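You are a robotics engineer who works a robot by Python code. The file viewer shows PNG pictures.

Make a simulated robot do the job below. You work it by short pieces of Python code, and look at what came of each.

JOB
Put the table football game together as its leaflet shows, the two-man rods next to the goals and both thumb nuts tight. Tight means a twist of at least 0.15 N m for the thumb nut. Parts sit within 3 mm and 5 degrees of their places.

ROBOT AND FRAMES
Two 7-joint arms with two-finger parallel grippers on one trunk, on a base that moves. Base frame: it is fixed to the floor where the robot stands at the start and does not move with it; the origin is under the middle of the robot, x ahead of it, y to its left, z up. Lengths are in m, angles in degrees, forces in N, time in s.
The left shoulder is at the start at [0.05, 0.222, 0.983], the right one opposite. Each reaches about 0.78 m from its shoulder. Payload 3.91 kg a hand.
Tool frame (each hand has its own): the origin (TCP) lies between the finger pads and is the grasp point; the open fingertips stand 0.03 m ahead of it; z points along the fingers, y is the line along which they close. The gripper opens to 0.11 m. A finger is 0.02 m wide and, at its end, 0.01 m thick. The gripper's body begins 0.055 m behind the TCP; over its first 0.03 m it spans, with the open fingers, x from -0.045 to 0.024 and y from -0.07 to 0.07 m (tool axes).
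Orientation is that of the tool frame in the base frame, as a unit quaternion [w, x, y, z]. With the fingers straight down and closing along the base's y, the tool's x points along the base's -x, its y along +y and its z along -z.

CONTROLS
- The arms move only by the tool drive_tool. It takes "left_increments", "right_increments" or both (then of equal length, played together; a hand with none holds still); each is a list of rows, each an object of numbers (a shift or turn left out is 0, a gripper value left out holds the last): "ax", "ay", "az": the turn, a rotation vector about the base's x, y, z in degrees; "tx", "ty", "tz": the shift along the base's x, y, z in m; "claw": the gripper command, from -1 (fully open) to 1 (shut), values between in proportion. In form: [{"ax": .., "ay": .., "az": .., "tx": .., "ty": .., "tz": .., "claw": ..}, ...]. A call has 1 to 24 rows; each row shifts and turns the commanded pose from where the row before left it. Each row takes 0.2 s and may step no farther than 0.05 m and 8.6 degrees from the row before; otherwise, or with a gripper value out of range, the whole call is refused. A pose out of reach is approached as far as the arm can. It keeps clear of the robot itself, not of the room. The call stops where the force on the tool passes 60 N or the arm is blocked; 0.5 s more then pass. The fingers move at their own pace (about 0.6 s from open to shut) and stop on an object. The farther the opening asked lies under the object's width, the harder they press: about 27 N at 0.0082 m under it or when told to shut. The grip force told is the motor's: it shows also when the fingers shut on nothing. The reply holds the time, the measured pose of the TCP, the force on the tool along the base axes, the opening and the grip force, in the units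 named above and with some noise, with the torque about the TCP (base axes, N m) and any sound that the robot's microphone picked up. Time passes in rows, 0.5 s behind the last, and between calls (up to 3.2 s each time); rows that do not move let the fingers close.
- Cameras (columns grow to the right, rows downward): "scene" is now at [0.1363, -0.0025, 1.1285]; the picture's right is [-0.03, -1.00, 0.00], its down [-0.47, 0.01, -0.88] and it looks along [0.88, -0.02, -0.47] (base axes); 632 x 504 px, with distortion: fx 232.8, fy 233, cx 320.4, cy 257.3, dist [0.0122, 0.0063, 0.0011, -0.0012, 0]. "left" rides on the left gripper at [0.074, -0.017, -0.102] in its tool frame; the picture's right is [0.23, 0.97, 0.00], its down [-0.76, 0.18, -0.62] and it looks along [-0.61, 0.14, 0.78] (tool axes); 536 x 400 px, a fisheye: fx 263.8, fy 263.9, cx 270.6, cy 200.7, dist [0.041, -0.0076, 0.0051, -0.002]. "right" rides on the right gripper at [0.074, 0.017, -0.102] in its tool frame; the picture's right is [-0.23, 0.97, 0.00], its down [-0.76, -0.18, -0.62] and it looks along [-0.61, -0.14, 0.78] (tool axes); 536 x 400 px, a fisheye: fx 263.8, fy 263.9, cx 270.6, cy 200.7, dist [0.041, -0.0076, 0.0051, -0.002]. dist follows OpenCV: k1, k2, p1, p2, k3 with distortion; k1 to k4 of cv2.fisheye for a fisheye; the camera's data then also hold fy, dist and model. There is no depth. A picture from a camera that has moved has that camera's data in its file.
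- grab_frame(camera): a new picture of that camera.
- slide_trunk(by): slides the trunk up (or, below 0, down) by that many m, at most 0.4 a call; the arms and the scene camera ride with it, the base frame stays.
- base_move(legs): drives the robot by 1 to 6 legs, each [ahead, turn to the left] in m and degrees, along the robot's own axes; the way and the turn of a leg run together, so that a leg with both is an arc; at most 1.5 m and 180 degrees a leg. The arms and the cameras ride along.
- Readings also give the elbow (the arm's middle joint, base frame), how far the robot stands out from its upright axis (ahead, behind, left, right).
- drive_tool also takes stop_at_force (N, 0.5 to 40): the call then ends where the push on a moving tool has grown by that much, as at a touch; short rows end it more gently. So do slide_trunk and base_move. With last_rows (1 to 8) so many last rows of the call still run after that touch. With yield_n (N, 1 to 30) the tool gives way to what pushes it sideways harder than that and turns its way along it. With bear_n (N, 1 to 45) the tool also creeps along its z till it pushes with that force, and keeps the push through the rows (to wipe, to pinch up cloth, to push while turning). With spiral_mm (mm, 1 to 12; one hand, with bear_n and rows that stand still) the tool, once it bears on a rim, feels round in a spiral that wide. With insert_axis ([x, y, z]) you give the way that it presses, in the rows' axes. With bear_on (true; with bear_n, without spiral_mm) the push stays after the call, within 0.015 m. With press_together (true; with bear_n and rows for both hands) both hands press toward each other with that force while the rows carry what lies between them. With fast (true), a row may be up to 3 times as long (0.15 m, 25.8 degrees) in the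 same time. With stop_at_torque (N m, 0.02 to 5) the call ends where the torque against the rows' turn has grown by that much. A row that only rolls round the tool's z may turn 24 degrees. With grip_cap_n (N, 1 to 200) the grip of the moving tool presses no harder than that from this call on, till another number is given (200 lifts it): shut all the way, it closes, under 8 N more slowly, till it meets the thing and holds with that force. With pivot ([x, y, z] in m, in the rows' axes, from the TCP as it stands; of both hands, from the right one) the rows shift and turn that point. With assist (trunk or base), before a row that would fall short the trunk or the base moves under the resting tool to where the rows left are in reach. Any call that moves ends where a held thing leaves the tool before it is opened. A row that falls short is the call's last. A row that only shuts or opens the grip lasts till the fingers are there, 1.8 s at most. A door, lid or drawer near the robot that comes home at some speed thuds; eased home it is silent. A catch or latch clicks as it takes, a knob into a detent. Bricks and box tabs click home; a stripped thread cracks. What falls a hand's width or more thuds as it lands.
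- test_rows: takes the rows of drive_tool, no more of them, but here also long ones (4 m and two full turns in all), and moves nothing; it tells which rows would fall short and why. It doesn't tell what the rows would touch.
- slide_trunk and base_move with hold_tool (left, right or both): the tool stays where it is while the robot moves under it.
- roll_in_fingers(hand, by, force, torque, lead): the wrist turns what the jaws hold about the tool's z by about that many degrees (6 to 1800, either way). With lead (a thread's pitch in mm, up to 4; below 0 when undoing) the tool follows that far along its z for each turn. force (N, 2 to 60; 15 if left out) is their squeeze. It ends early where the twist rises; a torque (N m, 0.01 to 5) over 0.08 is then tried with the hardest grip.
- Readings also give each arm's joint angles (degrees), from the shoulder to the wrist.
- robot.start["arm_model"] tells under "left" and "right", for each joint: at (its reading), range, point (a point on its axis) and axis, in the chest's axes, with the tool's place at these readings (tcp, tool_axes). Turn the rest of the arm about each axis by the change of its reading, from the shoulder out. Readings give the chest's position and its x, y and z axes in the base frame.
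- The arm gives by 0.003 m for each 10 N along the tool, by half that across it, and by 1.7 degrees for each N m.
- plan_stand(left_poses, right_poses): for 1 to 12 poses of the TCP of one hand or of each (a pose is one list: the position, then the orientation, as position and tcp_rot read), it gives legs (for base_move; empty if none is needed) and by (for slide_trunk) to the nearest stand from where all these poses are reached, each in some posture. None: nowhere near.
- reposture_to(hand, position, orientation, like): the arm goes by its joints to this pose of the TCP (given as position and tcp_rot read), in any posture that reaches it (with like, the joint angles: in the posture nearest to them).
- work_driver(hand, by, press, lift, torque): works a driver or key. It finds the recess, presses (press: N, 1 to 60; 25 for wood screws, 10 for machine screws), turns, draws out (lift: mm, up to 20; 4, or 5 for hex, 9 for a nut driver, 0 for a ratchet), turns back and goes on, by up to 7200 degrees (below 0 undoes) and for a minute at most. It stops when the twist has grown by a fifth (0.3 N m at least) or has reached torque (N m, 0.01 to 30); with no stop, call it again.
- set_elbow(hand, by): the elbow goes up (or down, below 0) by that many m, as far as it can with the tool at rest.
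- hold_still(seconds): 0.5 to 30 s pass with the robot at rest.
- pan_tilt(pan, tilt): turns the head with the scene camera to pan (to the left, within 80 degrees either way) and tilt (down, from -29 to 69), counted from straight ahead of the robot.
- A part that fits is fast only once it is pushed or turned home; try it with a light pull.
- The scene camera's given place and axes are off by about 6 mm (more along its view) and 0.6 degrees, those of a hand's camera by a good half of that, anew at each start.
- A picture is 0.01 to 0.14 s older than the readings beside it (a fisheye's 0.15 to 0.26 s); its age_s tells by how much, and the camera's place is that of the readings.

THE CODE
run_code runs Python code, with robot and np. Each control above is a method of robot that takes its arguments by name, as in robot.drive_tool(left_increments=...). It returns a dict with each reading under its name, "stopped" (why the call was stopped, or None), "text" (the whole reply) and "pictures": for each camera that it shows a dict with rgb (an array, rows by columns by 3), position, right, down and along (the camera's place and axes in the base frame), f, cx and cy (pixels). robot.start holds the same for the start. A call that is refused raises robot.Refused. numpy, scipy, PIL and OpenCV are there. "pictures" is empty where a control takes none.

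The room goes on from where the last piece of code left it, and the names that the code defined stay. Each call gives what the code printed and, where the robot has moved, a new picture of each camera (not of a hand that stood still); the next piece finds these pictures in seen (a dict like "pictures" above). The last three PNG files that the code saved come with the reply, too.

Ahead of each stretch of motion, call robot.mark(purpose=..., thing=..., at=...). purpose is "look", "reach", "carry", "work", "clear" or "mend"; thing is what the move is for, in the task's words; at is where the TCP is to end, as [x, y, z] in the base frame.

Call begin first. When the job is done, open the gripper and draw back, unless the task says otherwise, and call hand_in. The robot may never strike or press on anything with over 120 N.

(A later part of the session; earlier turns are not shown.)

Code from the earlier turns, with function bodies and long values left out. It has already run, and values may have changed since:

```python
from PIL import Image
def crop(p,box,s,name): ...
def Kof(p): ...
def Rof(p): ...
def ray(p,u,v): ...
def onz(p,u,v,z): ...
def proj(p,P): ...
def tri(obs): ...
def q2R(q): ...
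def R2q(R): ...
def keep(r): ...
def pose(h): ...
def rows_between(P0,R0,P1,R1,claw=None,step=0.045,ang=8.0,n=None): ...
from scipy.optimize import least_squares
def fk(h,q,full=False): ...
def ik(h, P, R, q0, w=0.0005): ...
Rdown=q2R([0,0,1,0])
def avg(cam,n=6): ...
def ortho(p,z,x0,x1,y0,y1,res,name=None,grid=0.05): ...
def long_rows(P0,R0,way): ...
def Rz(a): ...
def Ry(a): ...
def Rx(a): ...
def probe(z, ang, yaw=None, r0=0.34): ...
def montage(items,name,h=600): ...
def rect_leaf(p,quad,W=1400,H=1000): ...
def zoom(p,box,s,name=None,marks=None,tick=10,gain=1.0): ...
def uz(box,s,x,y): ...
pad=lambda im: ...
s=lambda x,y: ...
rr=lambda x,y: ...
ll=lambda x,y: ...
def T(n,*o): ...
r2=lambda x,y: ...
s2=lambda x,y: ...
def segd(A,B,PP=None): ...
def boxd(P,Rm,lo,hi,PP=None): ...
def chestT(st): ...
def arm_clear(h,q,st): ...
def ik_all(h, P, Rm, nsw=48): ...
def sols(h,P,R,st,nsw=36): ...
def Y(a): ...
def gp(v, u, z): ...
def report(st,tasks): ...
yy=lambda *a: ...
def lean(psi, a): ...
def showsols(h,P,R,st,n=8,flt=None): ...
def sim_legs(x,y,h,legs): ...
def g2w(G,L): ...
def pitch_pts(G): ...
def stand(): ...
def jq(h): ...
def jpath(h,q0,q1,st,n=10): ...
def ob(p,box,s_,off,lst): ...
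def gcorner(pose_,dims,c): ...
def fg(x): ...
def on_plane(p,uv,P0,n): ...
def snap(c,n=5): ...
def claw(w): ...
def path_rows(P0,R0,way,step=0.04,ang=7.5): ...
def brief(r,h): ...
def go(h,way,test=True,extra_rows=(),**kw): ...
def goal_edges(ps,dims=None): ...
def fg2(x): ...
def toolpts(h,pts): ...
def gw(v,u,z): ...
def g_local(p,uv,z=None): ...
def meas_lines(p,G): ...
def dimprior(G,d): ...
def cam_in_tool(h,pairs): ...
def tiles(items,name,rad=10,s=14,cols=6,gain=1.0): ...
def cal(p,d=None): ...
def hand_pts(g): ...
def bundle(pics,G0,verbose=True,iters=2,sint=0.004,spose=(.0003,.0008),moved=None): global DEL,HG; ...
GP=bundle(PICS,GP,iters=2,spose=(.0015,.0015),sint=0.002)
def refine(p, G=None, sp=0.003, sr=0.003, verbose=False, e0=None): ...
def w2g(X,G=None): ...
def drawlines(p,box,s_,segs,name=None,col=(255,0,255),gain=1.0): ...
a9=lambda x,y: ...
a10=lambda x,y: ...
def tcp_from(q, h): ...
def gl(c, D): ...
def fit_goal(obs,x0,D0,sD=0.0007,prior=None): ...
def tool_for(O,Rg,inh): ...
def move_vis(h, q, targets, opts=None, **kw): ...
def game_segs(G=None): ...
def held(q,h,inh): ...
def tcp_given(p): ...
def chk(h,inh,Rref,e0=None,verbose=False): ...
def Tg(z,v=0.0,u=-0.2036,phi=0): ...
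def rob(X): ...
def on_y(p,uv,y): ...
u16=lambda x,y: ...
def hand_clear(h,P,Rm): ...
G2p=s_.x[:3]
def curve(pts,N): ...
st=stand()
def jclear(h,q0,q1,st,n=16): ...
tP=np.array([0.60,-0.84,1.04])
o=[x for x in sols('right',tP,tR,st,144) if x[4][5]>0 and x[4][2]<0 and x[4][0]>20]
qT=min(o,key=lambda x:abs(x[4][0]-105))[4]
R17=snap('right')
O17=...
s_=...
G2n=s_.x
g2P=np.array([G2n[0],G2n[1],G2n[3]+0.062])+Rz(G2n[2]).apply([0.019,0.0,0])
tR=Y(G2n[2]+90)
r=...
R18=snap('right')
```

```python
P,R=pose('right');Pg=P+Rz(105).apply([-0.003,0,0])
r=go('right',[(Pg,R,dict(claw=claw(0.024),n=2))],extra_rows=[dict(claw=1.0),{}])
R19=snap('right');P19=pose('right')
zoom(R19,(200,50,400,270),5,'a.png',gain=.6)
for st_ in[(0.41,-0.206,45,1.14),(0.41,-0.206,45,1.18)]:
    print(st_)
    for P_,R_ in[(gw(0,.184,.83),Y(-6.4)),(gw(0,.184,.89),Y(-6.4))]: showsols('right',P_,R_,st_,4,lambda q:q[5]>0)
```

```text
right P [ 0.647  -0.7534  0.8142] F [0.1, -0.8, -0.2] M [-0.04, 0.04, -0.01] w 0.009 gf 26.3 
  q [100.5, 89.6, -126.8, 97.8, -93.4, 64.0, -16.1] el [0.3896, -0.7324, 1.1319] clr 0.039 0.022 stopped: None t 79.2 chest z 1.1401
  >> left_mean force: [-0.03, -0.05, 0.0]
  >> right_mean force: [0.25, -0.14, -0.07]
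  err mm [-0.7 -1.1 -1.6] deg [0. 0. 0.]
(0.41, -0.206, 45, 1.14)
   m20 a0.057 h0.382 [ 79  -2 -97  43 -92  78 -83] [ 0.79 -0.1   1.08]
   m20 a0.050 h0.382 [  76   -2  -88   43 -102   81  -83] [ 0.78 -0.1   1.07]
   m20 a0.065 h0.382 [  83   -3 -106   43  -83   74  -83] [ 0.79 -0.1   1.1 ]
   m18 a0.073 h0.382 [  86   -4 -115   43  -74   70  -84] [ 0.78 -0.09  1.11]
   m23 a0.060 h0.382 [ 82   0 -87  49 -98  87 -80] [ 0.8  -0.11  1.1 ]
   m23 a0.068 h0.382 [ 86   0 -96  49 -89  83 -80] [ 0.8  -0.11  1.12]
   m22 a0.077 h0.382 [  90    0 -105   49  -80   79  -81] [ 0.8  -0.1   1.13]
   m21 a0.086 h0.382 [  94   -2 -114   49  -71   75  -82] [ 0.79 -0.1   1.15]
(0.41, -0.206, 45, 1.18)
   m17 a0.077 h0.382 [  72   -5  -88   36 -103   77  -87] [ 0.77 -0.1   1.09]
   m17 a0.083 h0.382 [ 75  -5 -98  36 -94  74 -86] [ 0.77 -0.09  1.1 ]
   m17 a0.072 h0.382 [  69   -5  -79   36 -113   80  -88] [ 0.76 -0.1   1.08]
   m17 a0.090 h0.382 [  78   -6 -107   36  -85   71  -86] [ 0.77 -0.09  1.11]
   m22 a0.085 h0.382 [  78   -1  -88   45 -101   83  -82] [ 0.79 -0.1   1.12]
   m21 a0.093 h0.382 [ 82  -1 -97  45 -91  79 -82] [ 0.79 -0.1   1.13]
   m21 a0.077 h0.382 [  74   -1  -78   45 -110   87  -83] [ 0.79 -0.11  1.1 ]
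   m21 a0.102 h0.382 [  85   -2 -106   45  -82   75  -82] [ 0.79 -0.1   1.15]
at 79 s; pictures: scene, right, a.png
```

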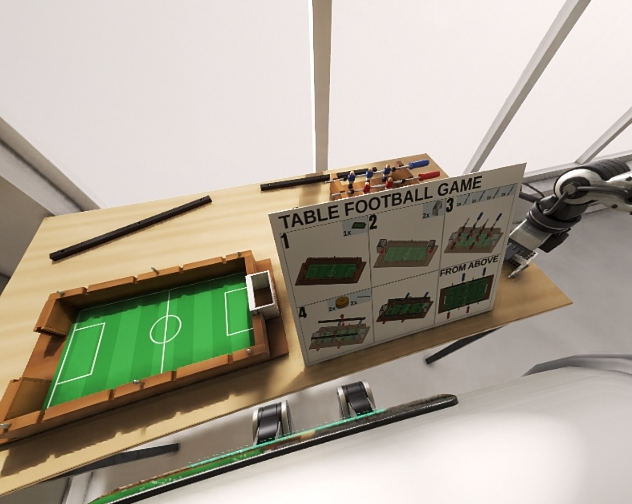

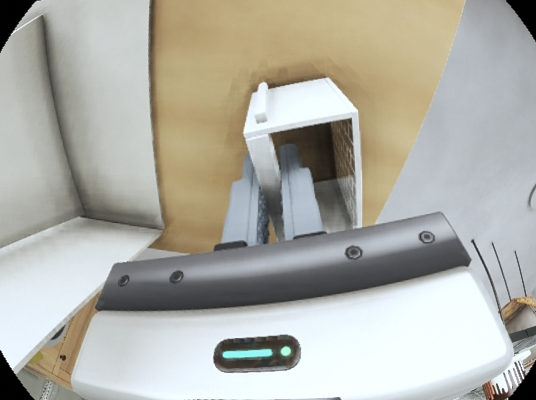

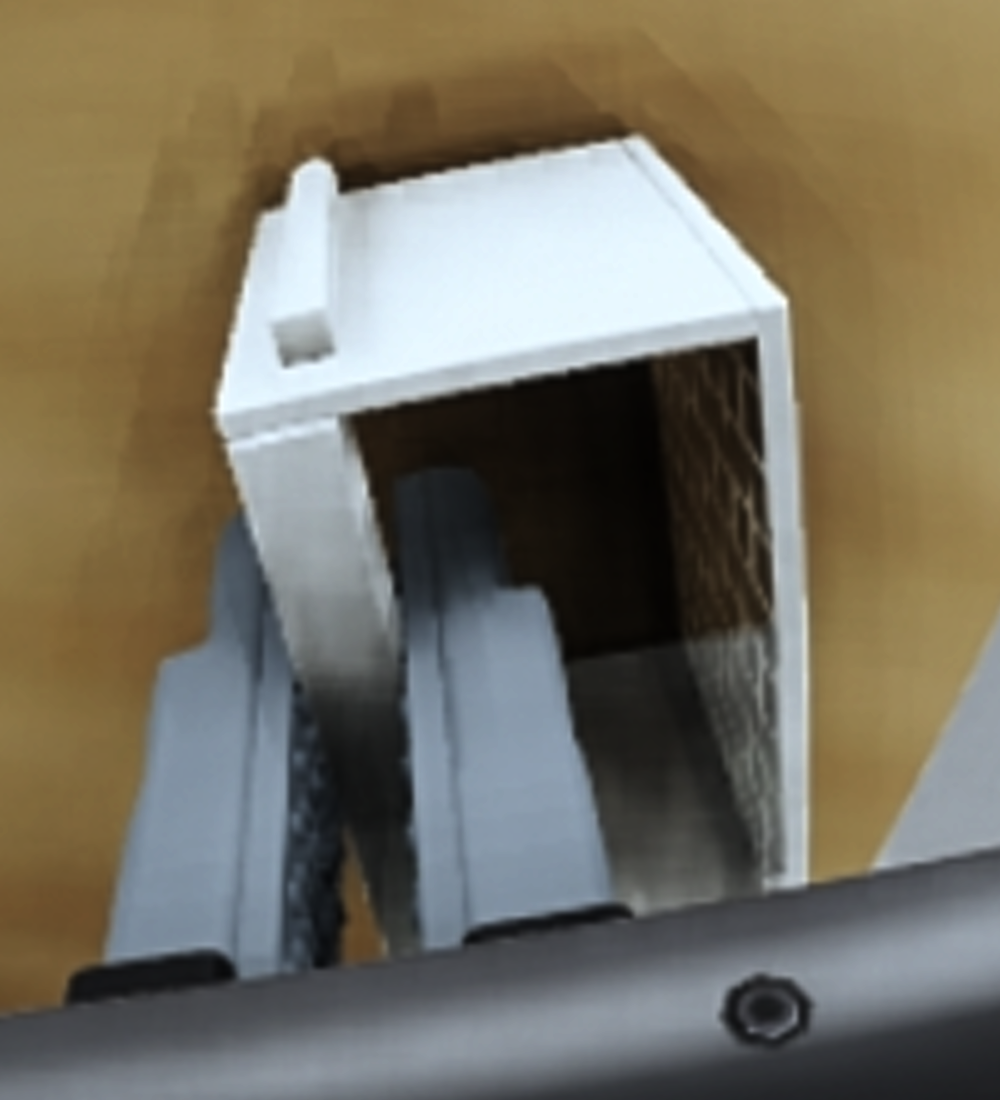

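```python
for st_ in[(0.41,-0.206,45,1.22),(0.41,-0.206,35,1.22)]:
    print(st_)
    for n,P_,R_ in[('B2',(0.845,-0.587,0.835),Y(-96)),('B2up',(0.87,-0.587,0.95),Y(-96)),('R3',(0.905,-0.57,0.835),Y(84)),('B3',(1.032,-0.58,0.835),Y(-96)),('mid',(0.95,-0.3,0.95),Y(-50)),('s4',gw(0,-.135,.835),Y(-6)),('s1',gw(0,.135,.835),Y(-6))]:
        print(n);showsols('right',P_,R_,st_,5,lambda q:q[5]>0)
```

```text
(0.41, -0.206, 45, 1.22)
B2
   m35 a0.071 h0.082 [   2  110  -94  101    7   10 -137] [ 0.8  -0.53  1.31]
   m35 a0.069 h0.082 [  23  112 -106  101  -39   12  -97] [ 0.77 -0.56  1.3 ]
   m30 a0.066 h0.082 [  41  115 -116  101  -63   18  -78] [ 0.74 -0.58  1.3 ]
   m23 a0.061 h0.082 [  56  118 -123  101  -76   26  -71] [ 0.71 -0.6   1.28]
   m19 a0.054 h0.082 [  68  123 -127  101  -85   33  -68] [ 0.69 -0.61  1.26]
B2up
   m16 a0.138 h0.091 [   4  130  -90  107  -10   24 -120] [ 0.76 -0.51  1.4 ]
   m16 a0.138 h0.091 [  16  130  -93  107  -32   26 -102] [ 0.74 -0.53  1.39]
   m16 a0.138 h0.091 [  -9  130  -87  107   15   24 -140] [ 0.79 -0.48  1.4 ]
   m16 a0.138 h0.091 [ 28 131 -96 107 -49  32 -89] [ 0.71 -0.56  1.38]
   m14 a0.138 h0.091 [ 40 132 -99 107 -61  38 -81] [ 0.68 -0.58  1.36]
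R3
   m39 a0.117 h0.139 [ 13 108 -91  93 -40  20  89] [ 0.8  -0.54  1.29]
   m38 a0.121 h0.140 [ -9 109 -76  93 -14  16  68] [ 0.82 -0.52  1.3 ]
   m38 a0.111 h0.139 [  36  109 -105   93  -59   25  102] [ 0.77 -0.57  1.28]
   m35 a0.124 h0.140 [-29 111 -65  93  18  17  43] [ 0.84 -0.49  1.3 ]
   m30 a0.102 h0.139 [  55  111 -116   93  -71   32  108] [ 0.75 -0.59  1.27]
B3
   m54 a0.137 h0.262 [ -3  92 -57  56 -44  46 -93] [ 0.82 -0.53  1.22]
   m28 a0.069 h0.262 [  60   41  115   56  107   75 -144] [ 0.88 -0.35  1.11]
   m26 a0.084 h0.262 [  65   43  120   56   99   70 -145] [ 0.88 -0.35  1.13]
   m24 a0.064 h0.262 [-41  69  26  56 -94  68 -83] [ 0.77 -0.56  1.14]
   m22 a0.097 h0.262 [  71   46  125   56   90   65 -145] [ 0.89 -0.36  1.14]
mid
   m31 a0.175 h0.137 [-14 112 -19 113 -81  52 -67] [ 0.83 -0.5   1.32]
   m31 a0.170 h0.137 [ -4 104 -23 113 -87  60 -66] [ 0.82 -0.52  1.28]
   m31 a0.154 h0.137 [ 21  97 -42 113 -92  69 -65] [ 0.82 -0.53  1.25]
   m29 a0.101 h0.137 [ -34   78   26  113 -102   85  -68] [ 0.8  -0.55  1.17]
   m27 a0.175 h0.137 [-20 119 -19 113 -74  44 -69] [ 0.83 -0.47  1.34]
s4
   m22 a0.037 h0.064 [  80   51 -123  122 -120   60  -48] [ 0.9  -0.34  1.18]
   m11 a0.047 h0.064 [  90   45 -136  122 -118   53  -43] [ 0.9  -0.32  1.21]
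   m22 a0.025 h0.064 [  68   55 -108  122 -122   68  -53] [ 0.89 -0.37  1.14]
   m22 a0.011 h0.064 [  53   56  -90  122 -125   75  -58] [ 0.87 -0.39  1.11]
   m1 a0.055 h0.064 [  98   39 -146  122 -117   45  -37] [ 0.9  -0.28  1.24]
s1
   m29 a0.076 h0.333 [  68    7  -92   56 -106   74  -77] [ 0.81 -0.14  1.11]
   m29 a0.090 h0.333 [  73    6 -102   56  -97   69  -76] [ 0.81 -0.14  1.13]
   m27 a0.105 h0.333 [  77    5 -111   56  -88   65  -76] [ 0.81 -0.13  1.15]
   m25 a0.119 h0.333 [  81    3 -120   56  -79   60  -77] [ 0.81 -0.12  1.17]
   m29 a0.061 h0.333 [  64    7  -83   56 -114   79  -79] [ 0.8  -0.15  1.09]
(0.41, -0.206, 35, 1.22)
B2
   m32 a0.070 h0.082 [ -30  114  -55  102  -12    9 -113] [ 0.79 -0.55  1.31]
   m36 a0.068 h0.082 [-13 110 -65 102 -52  14 -79] [ 0.76 -0.58  1.3 ]
   m39 a0.065 h0.082 [ 10 108 -80 102 -71  21 -66] [ 0.74 -0.6   1.29]
   m39 a0.060 h0.082 [ 35 108 -97 102 -81  28 -62] [ 0.71 -0.62  1.28]
   m34 a0.053 h0.082 [  58  110 -113  102  -88   36  -60] [ 0.68 -0.64  1.26]
B2up
   m25 a0.132 h0.091 [ 53 122 -90 108 -79  54 -67] [ 0.64 -0.64  1.31]
   m24 a0.123 h0.091 [ 68 122 -96 108 -86  62 -65] [ 0.62 -0.65  1.27]
   m24 a0.136 h0.091 [ 38 122 -83 108 -72  46 -69] [ 0.66 -0.62  1.33]
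   m23 a0.111 h0.091 [  82  123 -102  108  -92   71  -65] [ 0.61 -0.66  1.24]
   m23 a0.138 h0.091 [ 23 124 -77 108 -63  39 -74] [ 0.68 -0.6   1.36]
R3
   m42 a0.109 h0.139 [-11 105 -54  92 -62  27 109] [ 0.77 -0.58  1.28]
   m45 a0.101 h0.139 [ 17 102 -74  92 -73  34 115] [ 0.74 -0.61  1.26]
   m36 a0.115 h0.139 [-29 110 -44  92 -45  21  99] [ 0.79 -0.56  1.29]
   m44 a0.090 h0.139 [  53  101 -103   92  -82   41  117] [ 0.72 -0.62  1.24]
   m27 a0.086 h0.140 [ 75  21 119  92 106  68  11] [ 0.86 -0.31  1.14]
B3
   m45 a0.112 h0.262 [  60   81 -101   54  -67   55  -83] [ 0.79 -0.57  1.18]
   m55 a0.097 h0.262 [ 33  80 -66  54 -77  59 -81] [ 0.78 -0.57  1.17]
   m51 a0.080 h0.262 [ 15  78 -39  54 -86  64 -81] [ 0.77 -0.58  1.15]
   m32 a0.079 h0.262 [  70   32  114   54   97   70 -139] [ 0.86 -0.37  1.13]
   m26 a0.093 h0.262 [  74   34  121   54   88   65 -139] [ 0.87 -0.38  1.15]
mid
   m34 a0.141 h0.137 [  96   76 -112  106  -93   74  -65] [ 0.81 -0.54  1.22]
   m33 a0.114 h0.137 [ 62  77 -73 106 -99  82 -66] [ 0.81 -0.55  1.18]
   m25 a0.083 h0.137 [  37   72  -43  106 -105   90  -68] [ 0.8  -0.55  1.15]
   m20 a0.175 h0.137 [-45 123  13 106 -74  50 -68] [ 0.83 -0.49  1.32]
   m17 a0.049 h0.137 [  25   66  -25  106 -111   97  -70] [ 0.79 -0.54  1.11]
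s4
   m20 a0.036 h0.064 [  86   35 -127  114 -112   57  -52] [ 0.87 -0.35  1.19]
   m10 a0.045 h0.064 [  93   30 -136  114 -109   49  -48] [ 0.87 -0.32  1.22]
   m29 a0.024 h0.064 [  77   40 -116  114 -115   64  -56] [ 0.87 -0.37  1.16]
   m29 a0.011 h0.064 [  67   42 -103  114 -119   72  -60] [ 0.86 -0.39  1.12]
   m2 a0.053 h0.064 [  99   23 -145  114 -106   40  -45] [ 0.87 -0.29  1.25]
s1
   m10 a0.078 h0.333 [  66  -13  -86   33 -111   75  -91] [ 0.74 -0.14  1.1 ]
   m10 a0.085 h0.333 [  69  -13  -95   33 -101   73  -90] [ 0.75 -0.14  1.11]
   m9 a0.072 h0.333 [  63  -13  -77   33 -120   78  -92] [ 0.74 -0.14  1.09]
   m9 a0.093 h0.333 [  72  -13 -104   33  -92   70  -90] [ 0.75 -0.13  1.13]
   m9 a0.069 h0.333 [  60  -14  -69   33 -129   80  -94] [ 0.73 -0.14  1.09]
at 79 s; pictures: none, as the robot has not moved
```

```python
P,R=pose('right')
robot.mark(purpose='carry',thing='goal (to the left end of the game)',at=gw(0,.184,.83).tolist())
r=go('right',[(P+[0,-0.004,0.03],R,dict(n=2)),(np.array([0.625,-0.83,1.03]),R,dict(step=0.04))])
if r and not r['stopped']:
    r=keep(robot.slide_trunk(by=0.04))
    st=stand();print([np.round(arm_clear('right',jq('right'),(st[0],st[1],a,st[3]))[:2],3) for a in range(-10,50,5)])
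```

```text
right P [ 0.6244 -0.8294  1.0322] F [0.7, 0.8, -0.4] M [0.01, -0.03, 0.03] w 0.009 gf 27.6 
  q [112.9, 94.1, -95.7, 86.3, -92.5, 107.1, -33.1] el [0.3685, -0.725, 1.1389] clr 0.210 0.133 stopped: None t 81.3 chest z 1.1401
  err mm [-0.6  0.6  2.2] deg [0.11 0.02 0.  ]
[array([0.241, 0.143]), array([0.212, 0.102]), array([0.187, 0.074]), array([0.165, 0.068]), array([0.146, 0.089]), array([0.131, 0.124]), array([0.114, 0.157]), array([0.102, 0.186]), array([0.098, 0.21 ]), array([0.098, 0.231]), array([0.098, 0.246]), array([0.099, 0.257])]
at 82 s; pictures: scene, right, left
```

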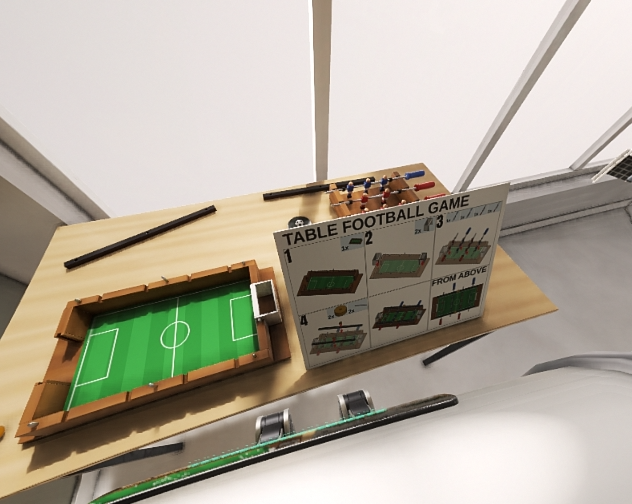

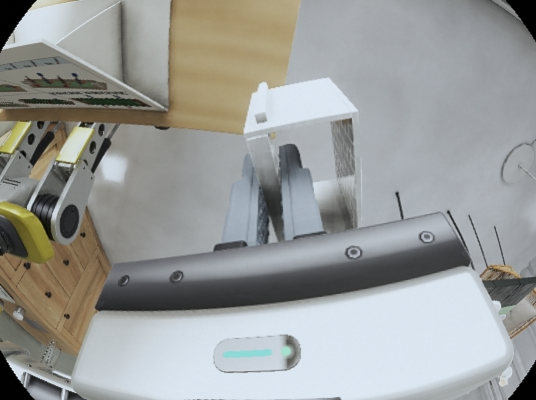

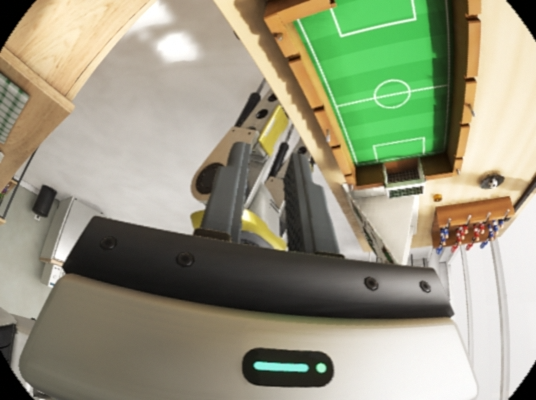

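```python
Rr=snap('right');Ll=snap('left');st=stand();c,Rc=chestT(st)
Image.fromarray(np.hstack([zoom(Rr,(0,100,140,280),5),zoom(Ll,(170,70,310,250),5)])).save('a.png')
def mirror_tri(uvR,uvL):
    A=np.zeros((3,3));b=np.zeros(3)
    for p,uv,m in((cal(Rr),uvR,np.array([1,-1,1])),(cal(Ll),uvL,np.ones(3))):
        o=rob(p['position'])*m;d=(Rc.T@ray(p,*uv))*m;M=np.eye(3)-np.outer(d,d);A+=M;b+=M@o
    return np.linalg.solve(A,b)
print(mirror_tri((69,221),(206,180)),mirror_tri((93,164),(252,134)),mirror_tri((77,165),(235,127)))
for uv in [(93,164),(88,200),(80,235)]: print([on_y(cal(Rr),uv,y).round(3) for y in(-.14,-.16,-.18)])
```

```text
[-0.0744  0.1513  0.7928] [0.1038 0.2636 0.7915] [-0.532  -0.495  -0.0633]
[array([-0.013, -0.14 ,  0.619]), array([ 0.006, -0.16 ,  0.645]), array([ 0.026, -0.18 ,  0.672])]
[array([-0.095, -0.14 ,  0.679]), array([-0.072, -0.16 ,  0.703]), array([-0.049, -0.18 ,  0.726])]
[array([-0.157, -0.14 ,  0.758]), array([-0.131, -0.16 ,  0.778]), array([-0.105, -0.18 ,  0.798])]
at 82 s; pictures: a.png
```

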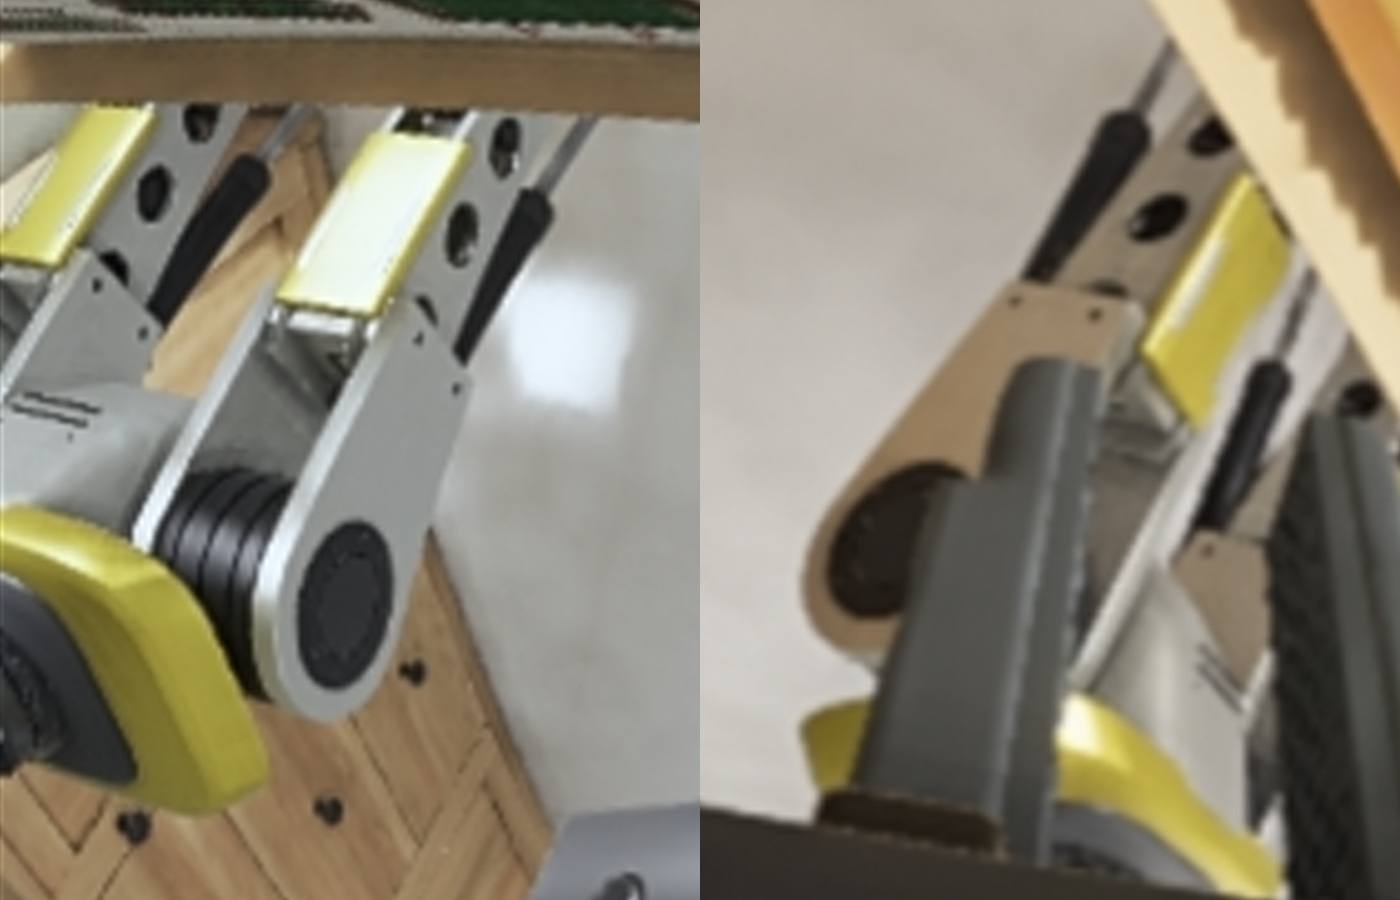

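```python
r=keep(robot.base_move(legs=[[0,56]]));print(r['text'])
S20=snap('scene');R20=snap('right')
```

```text
t: 88.8
left_position: [0.4061, 0.306, 1.0376]
left_tcp_rot: [0.143, 0.732, 0.646, -0.164]
left_contact_force: [0.9, -0.8, 0.2]
left_moment: [0.02, 0.04, -0.02]
left_gripper_width: 0.0217
left_gripper_force: 0.0
left_joint angles: [87.8, 104.1, -82.4, 107.5, 114.4, -107.6, -117.2]
left_elbow: [0.1624, 0.2469, 1.1822]
right_position: [0.9607, -0.5661, 1.0709]
right_tcp_rot: [-0.002, 0.895, 0.446, 0.003]
right_contact_force: [0.4, -0.4, 0.1]
right_moment: [-0.03, 0.0, 0.02]
right_gripper_width: 0.009
right_gripper_force: 27.0
right_joint angles: [113.0, 94.2, -95.4, 86.6, -92.6, 107.0, -32.9]
right_elbow: [0.6931, -0.6385, 1.1762]
trunk travel left (down, up): [-0.421, 0.062]
robot x, y, heading: [0.4087, -0.2035, 28.4]
stands out: [0.417, 0.293, 0.581, 0.639]
chest position: [0.408, -0.205, 1.1802]
chest axes: [[0.8832, 0.469, 0.0], [-0.469, 0.8832, 0.0], [0.0, 0.0, 1.0]]
head pan, tilt: [-12.0, 55.0]
stops so far: 1
stopped in leg 1: the robot was blocked (the scanner: something stands in the base's way); the commanded pose is now the measured one
at 89 s; pictures: scene, right, left
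```

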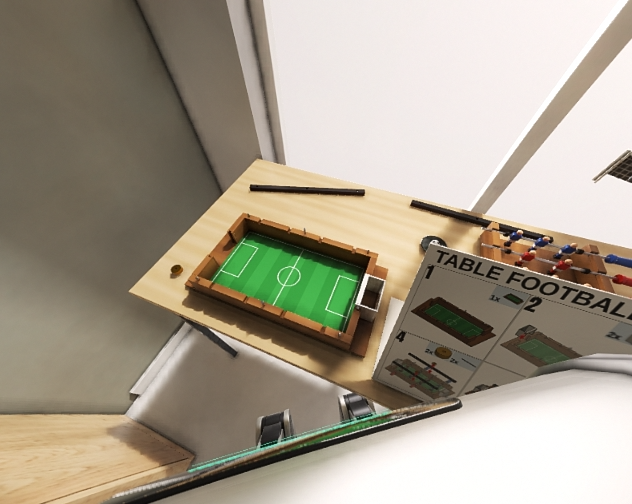

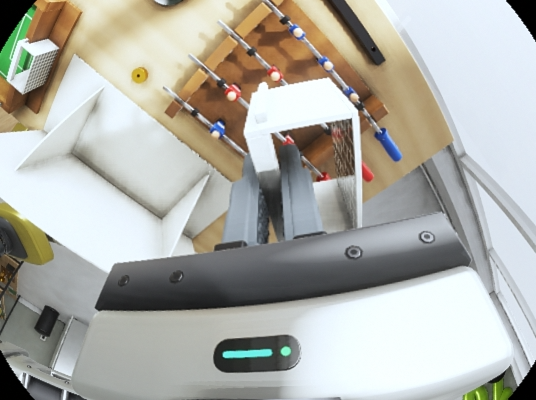

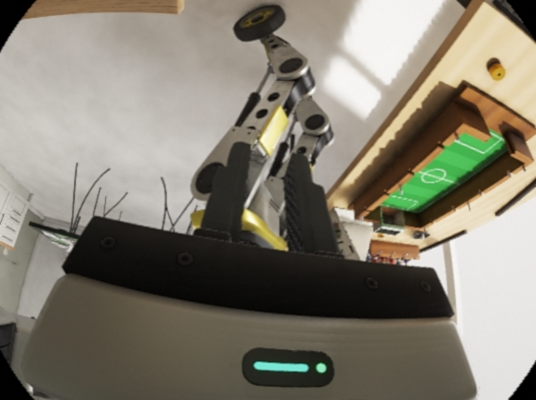

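```python
Ll=snap('left')
print('feet',[onz(cal(Ll),*uv,0).round(2) for uv in[(77,163),(108,168),(163,178),(193,197)]],'wheel',on_y(cal(Ll),(259,21),0.15) if False else '')
st=stand();c,Rc=chestT(st)
print('wheel',[rob(onz(cal(Ll),*uv,0.1)).round(3) for uv in[(259,21),(233,30),(286,12)]],'knee',[on_y(cal(Ll),(291,66),y).round(3) for y in(.12,.15)])
def Lr(psi,a): return Rz(psi)*Rx(a)*Rdown   # lean about the tool's x (sideways)
tasks=[('GL',gw(0,.184,.83),Y(-6.4)),('B2',(0.845,-0.587,0.835),Y(-96)),('B2up',(0.88,-0.587,0.93),Y(-96)),('R3',(0.905,-0.57,0.835),Y(84)),('B3',(1.032,-0.58,0.835),Y(-96)),('s4',gw(0,-.135,.835),Y(-6)),('s3',gw(0,-.045,.835),Y(-6)),('s1',gw(0,.135,.835),Y(-6))]
for st_ in[(0.373,-0.222,56,1.18),(0.416,-0.125,28,1.18),(0.39,-0.165,45,1.18)]:
    print(st_)
    for n,P_,R_ in tasks:
        o=[x for x in sols('right',P_,R_,st_) if x[4][5]>0 and x[4][2]<0];print(n,'; '.join('m%d a%.3f %s'%(x[1],x[2],np.round(x[4]).astype(int)) for x in o[:2]))
```

```text
feet [array([-1.4 , -1.44,  0.  ]), array([-1.04, -1.47,  0.  ]), array([-0.49, -1.55,  0.  ]), array([-0.26, -1.86,  0.  ])] wheel 
wheel [array([-0.015,  0.182,  0.1  ]), array([-0.128,  0.186,  0.1  ]), array([0.095, 0.181, 0.1  ])] knee [array([0.104, 0.12 , 0.398]), array([0.117, 0.15 , 0.447])]
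(0.373, -0.222, 56, 1.18)
GL m35 a0.088 [ 75  13 -96  45 -94  74 -84]; m34 a0.097 [  79   12 -106   45  -85   70  -84]
B2 m27 a0.068 [  27  120 -119   98   -5   18 -127]; m23 a0.064 [  40  124 -123   98  -32   20 -105]
B2up m18 a0.135 [  -6  128 -102   99   28   34 -149]; m17 a0.135 [   5  130 -104   99   10   32 -136]
R3 m34 a0.120 [-11 113 -92  90  30  26  34]; m33 a0.122 [-29 113 -83  90  47  31  22]
B3 m48 a0.113 [ -14   98  -75   50   -1   48 -115]; m48 a0.113 [  15   98  -95   50  -14   49 -109]
s4 m15 a0.026 [  84   71 -120  128 -115   64  -55]; m5 a0.038 [ 102   65 -141  128 -113   56  -50]
s3 m31 a0.073 [  79   56 -108  113 -107   68  -57]; m22 a0.092 [  92   52 -124  113 -103   59  -54]
s1 m38 a0.087 [  82   24 -109   67  -88   67  -74]; m42 a0.071 [ 76  25 -98  67 -96  73 -74]
(0.416, -0.125, 28, 1.18)
GL m10 a0.088 [  71  -12  -94   44 -103   77  -87]; m10 a0.082 [  68  -12  -85   44 -112   81  -88]
B2 m25 a0.067 [ -37  121  -54   93   13   22 -140]; m29 a0.064 [ -25  117  -57   93  -12   22 -120]
B2up m32 a0.102 [ 59 115 -86  93 -78  65 -80]; m32 a0.088 [ 76 115 -94  93 -85  73 -79]
R3 m39 a0.092 [-14 108 -48  84 -49  36  90]; m34 a0.100 [-28 112 -42  84 -34  31  81]
B3 m30 a0.072 [  75   73 -116   37  -58   63  -98]; m45 a0.062 [ 65  74 -97  37 -68  66 -97]
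s4 m14 a0.031 [  95   42 -132  126 -112   57  -57]; m18 a0.018 [  85   47 -120  126 -114   65  -61]
s3 m26 a0.079 [  89   28 -121  111 -103   62  -60]; m32 a0.058 [  81   32 -111  111 -107   70  -62]
s1 m23 a0.062 [  74    0  -98   66 -102   77  -78]; m22 a0.079 [  79   -1 -106   66  -94   71  -77]
(0.39, -0.165, 45, 1.18)
GL m30 a0.083 [  73    7  -92   53 -102   77  -81]; m29 a0.093 [  77    7 -101   53  -93   72  -80]
B2 m31 a0.067 [   7  115  -98   94    2   21 -134]; m30 a0.064 [  23  117 -106   94  -23   22 -114]
B2up m18 a0.135 [   1  128  -91   95   -1   34 -129]; m18 a0.135 [ -11  128  -88   95   17   35 -142]
R3 m35 a0.106 [ 15 112 -92  86 -27  29  74]; m34 a0.112 [ -3 112 -83  86  -7  27  60]
B3 m51 a0.093 [  37   91  -91   44  -44   57 -101]; m29 a0.099 [ -36   94  -28   44  -33   55 -105]
s4 m13 a0.032 [  95   61 -134  130 -116   59  -54]; m14 a0.019 [  79   66 -115  130 -118   67  -58]
s3 m27 a0.083 [  87   47 -119  116 -106   63  -56]; m28 a0.063 [  76   50 -105  116 -110   71  -59]
s1 m40 a0.082 [  80   18 -105   73  -94   70  -72]; m32 a0.099 [  85   16 -114   73  -86   64  -72]
at 89 s; pictures: none, as the robot has not moved
```

```python
print([np.round(arm_clear('right',jq('right'),(0.372,-0.224,a,st[3]))[:2],3) for a in range(28,60,7)])
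r=keep(robot.base_move(legs=[[-0.04,0],[0,28]]));print(r['text'])
S21=snap('scene');R21=snap('right')
```

```text
[array([0.105, 0.168]), array([0.097, 0.198]), array([0.098, 0.219]), array([0.098, 0.231]), array([0.099, 0.235])]
t: 91.1
left_position: [0.1321, 0.2259, 1.0377]
left_tcp_rot: [0.178, 0.554, 0.804, -0.123]
left_contact_force: [0.2, -0.4, -0.5]
left_moment: [0.04, 0.0, -0.02]
left_gripper_width: 0.0217
left_gripper_force: 0.1
left_joint angles: [87.8, 104.1, -82.3, 107.6, 114.4, -107.5, -117.1]
left_elbow: [-0.0576, 0.0604, 1.181]
right_position: [1.0332, -0.2845, 1.0711]
right_tcp_rot: [-0.002, 0.76, 0.65, 0.003]
right_contact_force: [0.6, 0.3, 0.4]
right_moment: [0.03, -0.03, -0.01]
right_gripper_width: 0.009
right_gripper_force: 27.1
right_joint angles: [112.8, 94.2, -95.3, 86.5, -92.6, 106.9, -33.1]
right_elbow: [0.8325, -0.4748, 1.1757]
trunk travel left (down, up): [-0.421, 0.062]
robot x, y, heading: [0.3759, -0.2232, 55.8]
stands out: [0.417, 0.293, 0.581, 0.64]
chest position: [0.3732, -0.2243, 1.1792]
chest axes: [[0.5594, 0.8289, 0.0], [-0.8289, 0.5594, 0.0002], [0.0002, -0.0001, 1.0]]
head pan, tilt: [-12.0, 55.0]
stops so far: 1
at 91 s; pictures: scene, right, left
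```

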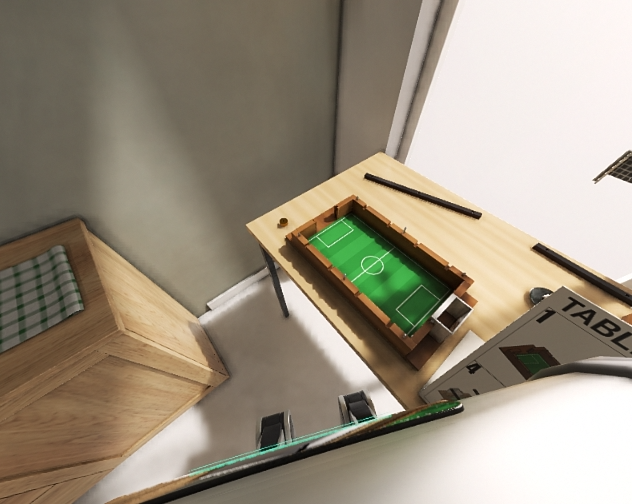

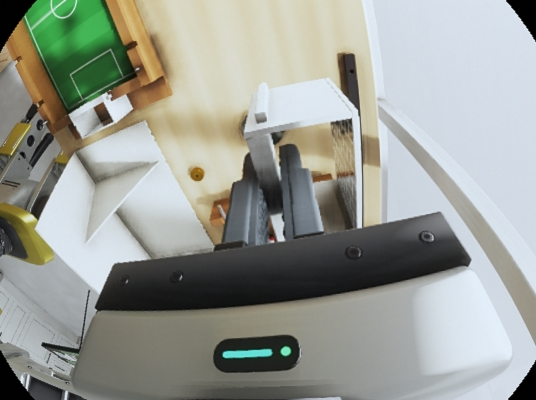

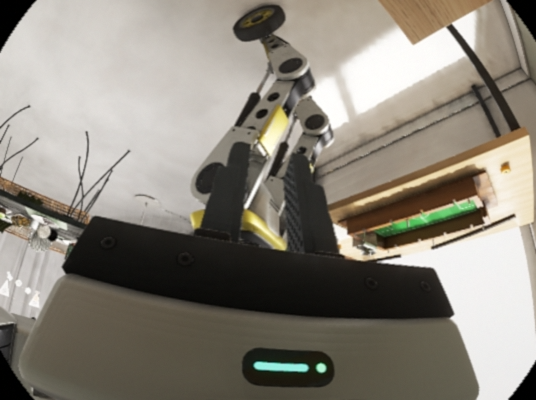

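```python
P,R=pose('right');psiL=GP[3]
def yaw_of(R): 
    y=R.apply([0,1,0]);return np.degrees(np.arctan2(-y[0],y[1]))
y0=yaw_of(R);print(y0)
N=11;C=curve([P,[0.96,-0.1,1.04],gw(0.02,0.07,0.975)],N)
way=[(C[i],Y(y0+(psiL-y0)*(i+1)/N),dict(n=1)) for i in range(N)]
r=go('right',way)
R22=snap('right');S22=snap('scene');q=refine(R22,verbose=True);qs=refine(S22,verbose=True)
drawlines(q,(0,0,536,260),2.7,game_segs(),'a.png')
```

```text
-98.92187288177661
right P [0.8077 0.0689 0.9734] F [-1.0, -0.4, -0.3] M [-0.03, 0.01, -0.01] w 0.009 gf 27.0 
  q [95.0, 41.2, -99.5, 92.0, -86.6, 83.7, -67.5] el [0.8664, -0.2121, 1.1949] clr 0.108 0.269 stopped: None t 93.8 chest z 1.1776
  >> stops so far: 1
  err mm [-1.4  3.  -1.6] deg [-0.01 -0.23  0.21]
refine n 84 rms 0.12 shift(world) mm [-1.8  0.7 -1.2] rot [ 0.02 -0.06 -0.8 ]
refine n 65 rms 0.08 shift(world) mm [ 1.2  3.9 -1.6] rot [ 0.11 -0.04 -0.02]
at 94 s; pictures: scene, right, a.png
```

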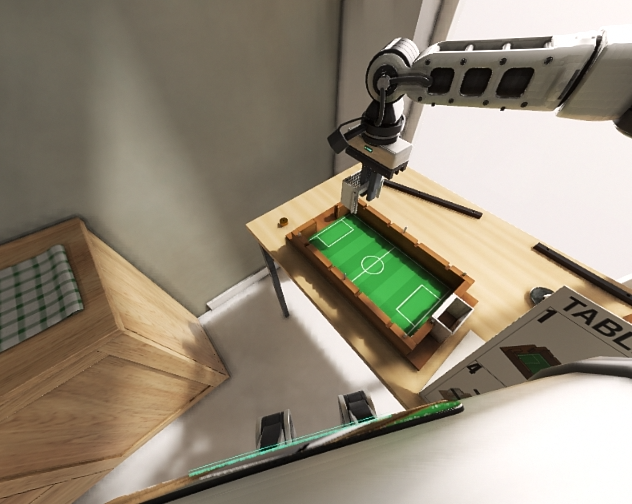

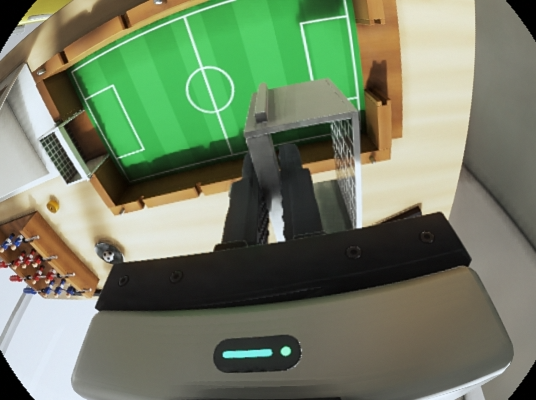

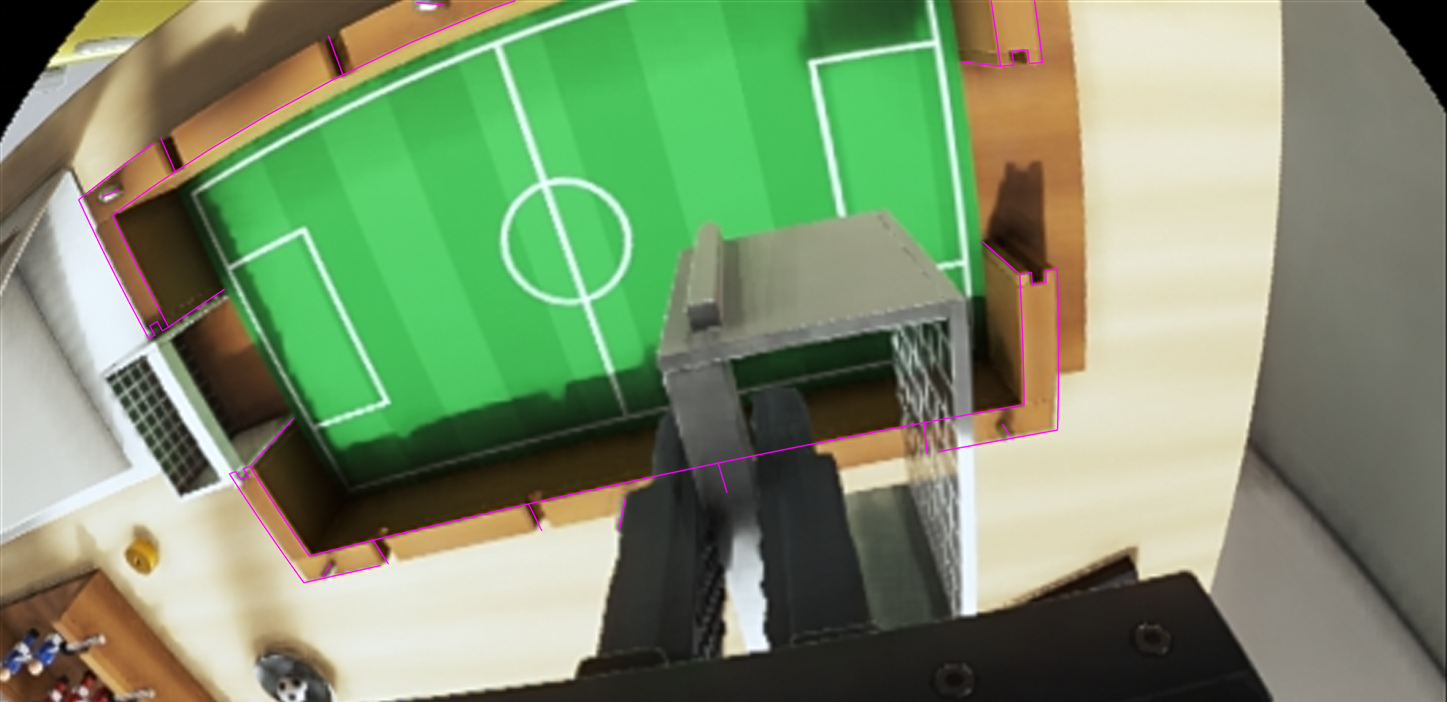

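```python
RgL=Rz(GP[3]-90)
Pt,Rt=tcp_from(q,'right')
handR=[((1,-1,0),(261,214)),((-1,-1,0),(639,136)),((1,-1,1),(215,410)),((-1,-1,1),(787,299)),((-.87,-.92,1),(757,338)),((-.87,.92,0),(682,641))]
obs=ob(q,(200,50),5,0,handR)
def prior(O,R,D):
    t=R.inv().apply(Pt-O);yy_=R.inv().apply(Rt.apply([0,1,0]))
    return np.r_[(t[0]-0.0191)/0.0005,yy_[1]/0.004,yy_[2]/0.004,R.inv().apply(Rt.apply([0,0,1]))[1]/0.008]
O_,Rg_,D=fit_goal(obs,np.r_[Pt+[0,.019,-.06],GP[3]-90],np.array([.048,.0775,.0618]),sD=.0004,prior=prior)
print('tcp in goal',Rg_.inv().apply(Pt-O_),(Rg_.inv()*Rt*Y(90).inv()).as_rotvec(degrees=True))
for uv in [(315,158),(272,320),(324,310)]: print(Rg_.inv().apply(on_plane(q,uz((200,50),5,*uv),O_+Rg_.apply([0,-.044,0]),Rg_.apply([0,1,0]))-O_))
INH=(Rt.inv().apply(O_-Pt),Rt.inv()*Rg_)
def Tg(z,v=0.0,u=0.2037,phi=0): return tool_for(g2w(GP,[v,u,z])[0],RgL*Rx(phi),INH)
r=move_vis('right',q,[Tg(0.085,0.004,0.19,3),Tg(0.058,0.0015,phi=3)],[dict(step=0.03),dict(step=0.01)])
q=chk('right',INH,RgL,verbose=True)
drawlines(q,(215,40,375,160),7,game_segs(),'a.png',gain=.8)
```

```text
res px [-0.1  0.1  0.5  0.3 -0.1 -0.1  0.4 -0.2 -0.3  0.2 -0.3 -0.4] D [0.0476 0.0777 0.0618] sd mm [0.44 0.18 0.93] [0.16 0.21 0.16]
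tcp in goal [ 0.0189 -0.0025  0.0573] [-0.1282  0.0188 -0.1188]
[ 0.0157 -0.044  -0.0014]
[ 0.0178 -0.044   0.0579]
[ 0.0134 -0.044   0.0583]
right P [0.8003 0.1824 0.8852] F [-1.0, -0.8, -0.5] M [0.0, 0.03, 0.0] w 0.009 gf 26.5 
  q [83.7, 14.8, -100.8, 53.3, -90.0, 76.8, -78.4] el [0.8, -0.0989, 1.1439] clr 0.102 0.382 stopped: None t 95.8 chest z 1.1776
  >> stops so far: 1
  err mm [ 0.6 -1.   1.1] deg [ 0.14  0.17 -0.47]
refine n 83 rms 0.12 shift(world) mm [-5.6 -0.3  0.4] rot [-0.11 -0.19 -0.06]
held in game mm [ -0.6 203.9  57.9] [ 0.02 -2.92  0.32] n 83
at 96 s; pictures: scene, right, a.png
```

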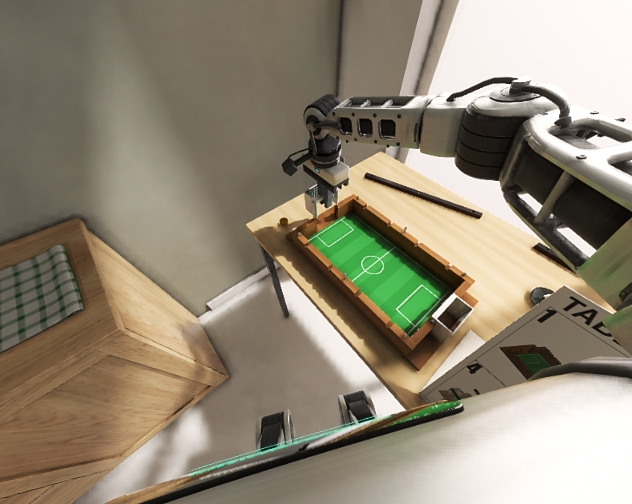

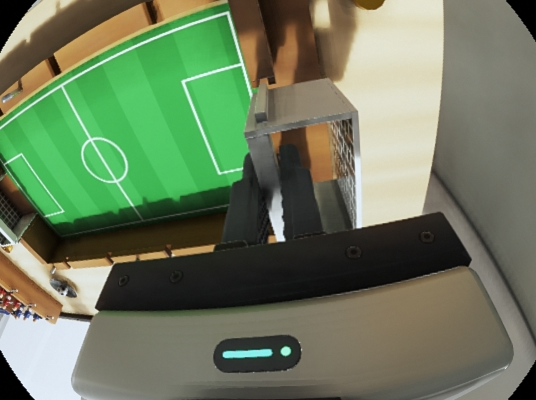

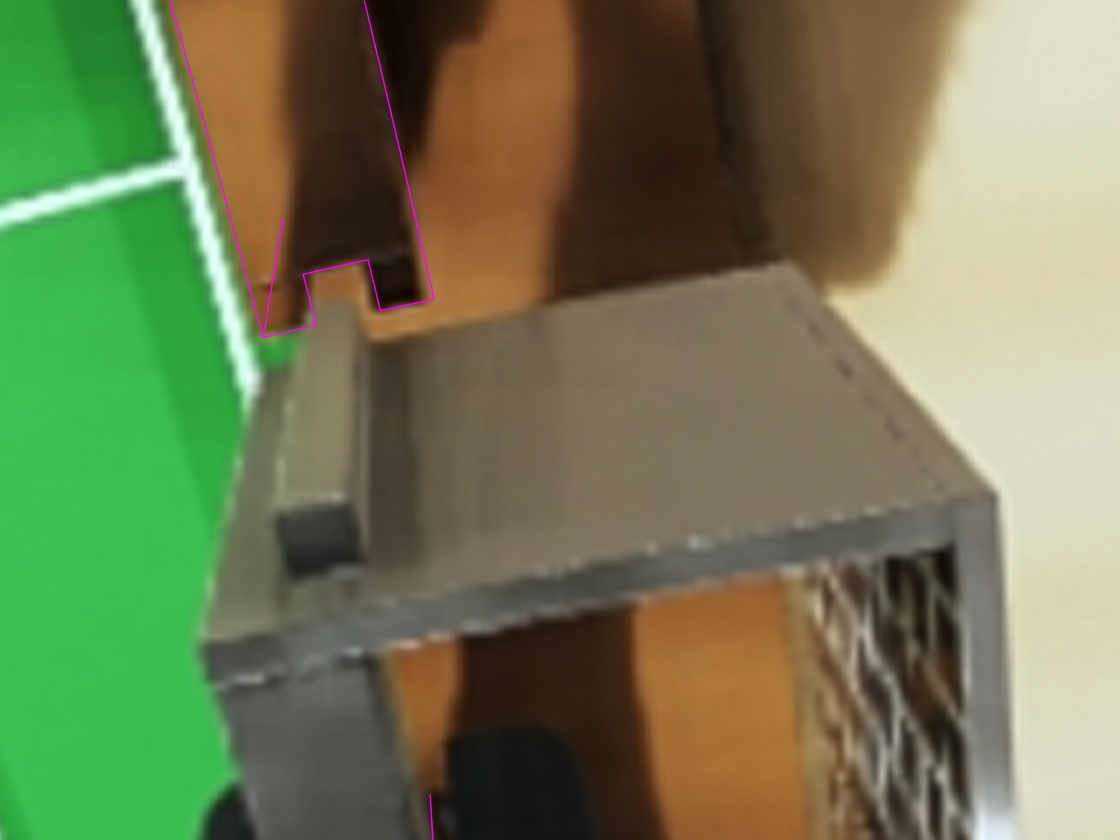

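```python
robot.mark(purpose='work',thing='goal (slide into the left-end grooves)',at=Tg(0)[0].tolist())
r=move_vis('right',q,[Tg(.053,.001,phi=3),Tg(.0482,.001,phi=3)],[dict(n=2),dict(n=3)],stop_at_force=3)
q=chk('right',INH,RgL,q['e'])
drawlines(q,(230,55,340,145),10,game_segs(),'a.png',gain=1.2)
```

```text
right P [0.8018 0.182  0.8748] F [0.0, 0.3, -0.5] M [-0.01, 0.01, 0.0] w 0.009 gf 27.2 
  q [82.7, 14.5, -101.0, 52.4, -90.3, 75.8, -78.9] el [0.795, -0.0952, 1.1349] clr 0.100 0.381 stopped: None t 97.3 chest z 1.1776
  >> stops so far: 1
  err mm [ 0.2 -0.  -0.7] deg [0.03 0.2  0.44]
held in game mm [  1.2 204.2  48.2] [ 0.07 -2.92  0.27] n 79
at 97 s; pictures: scene, right, a.png
```

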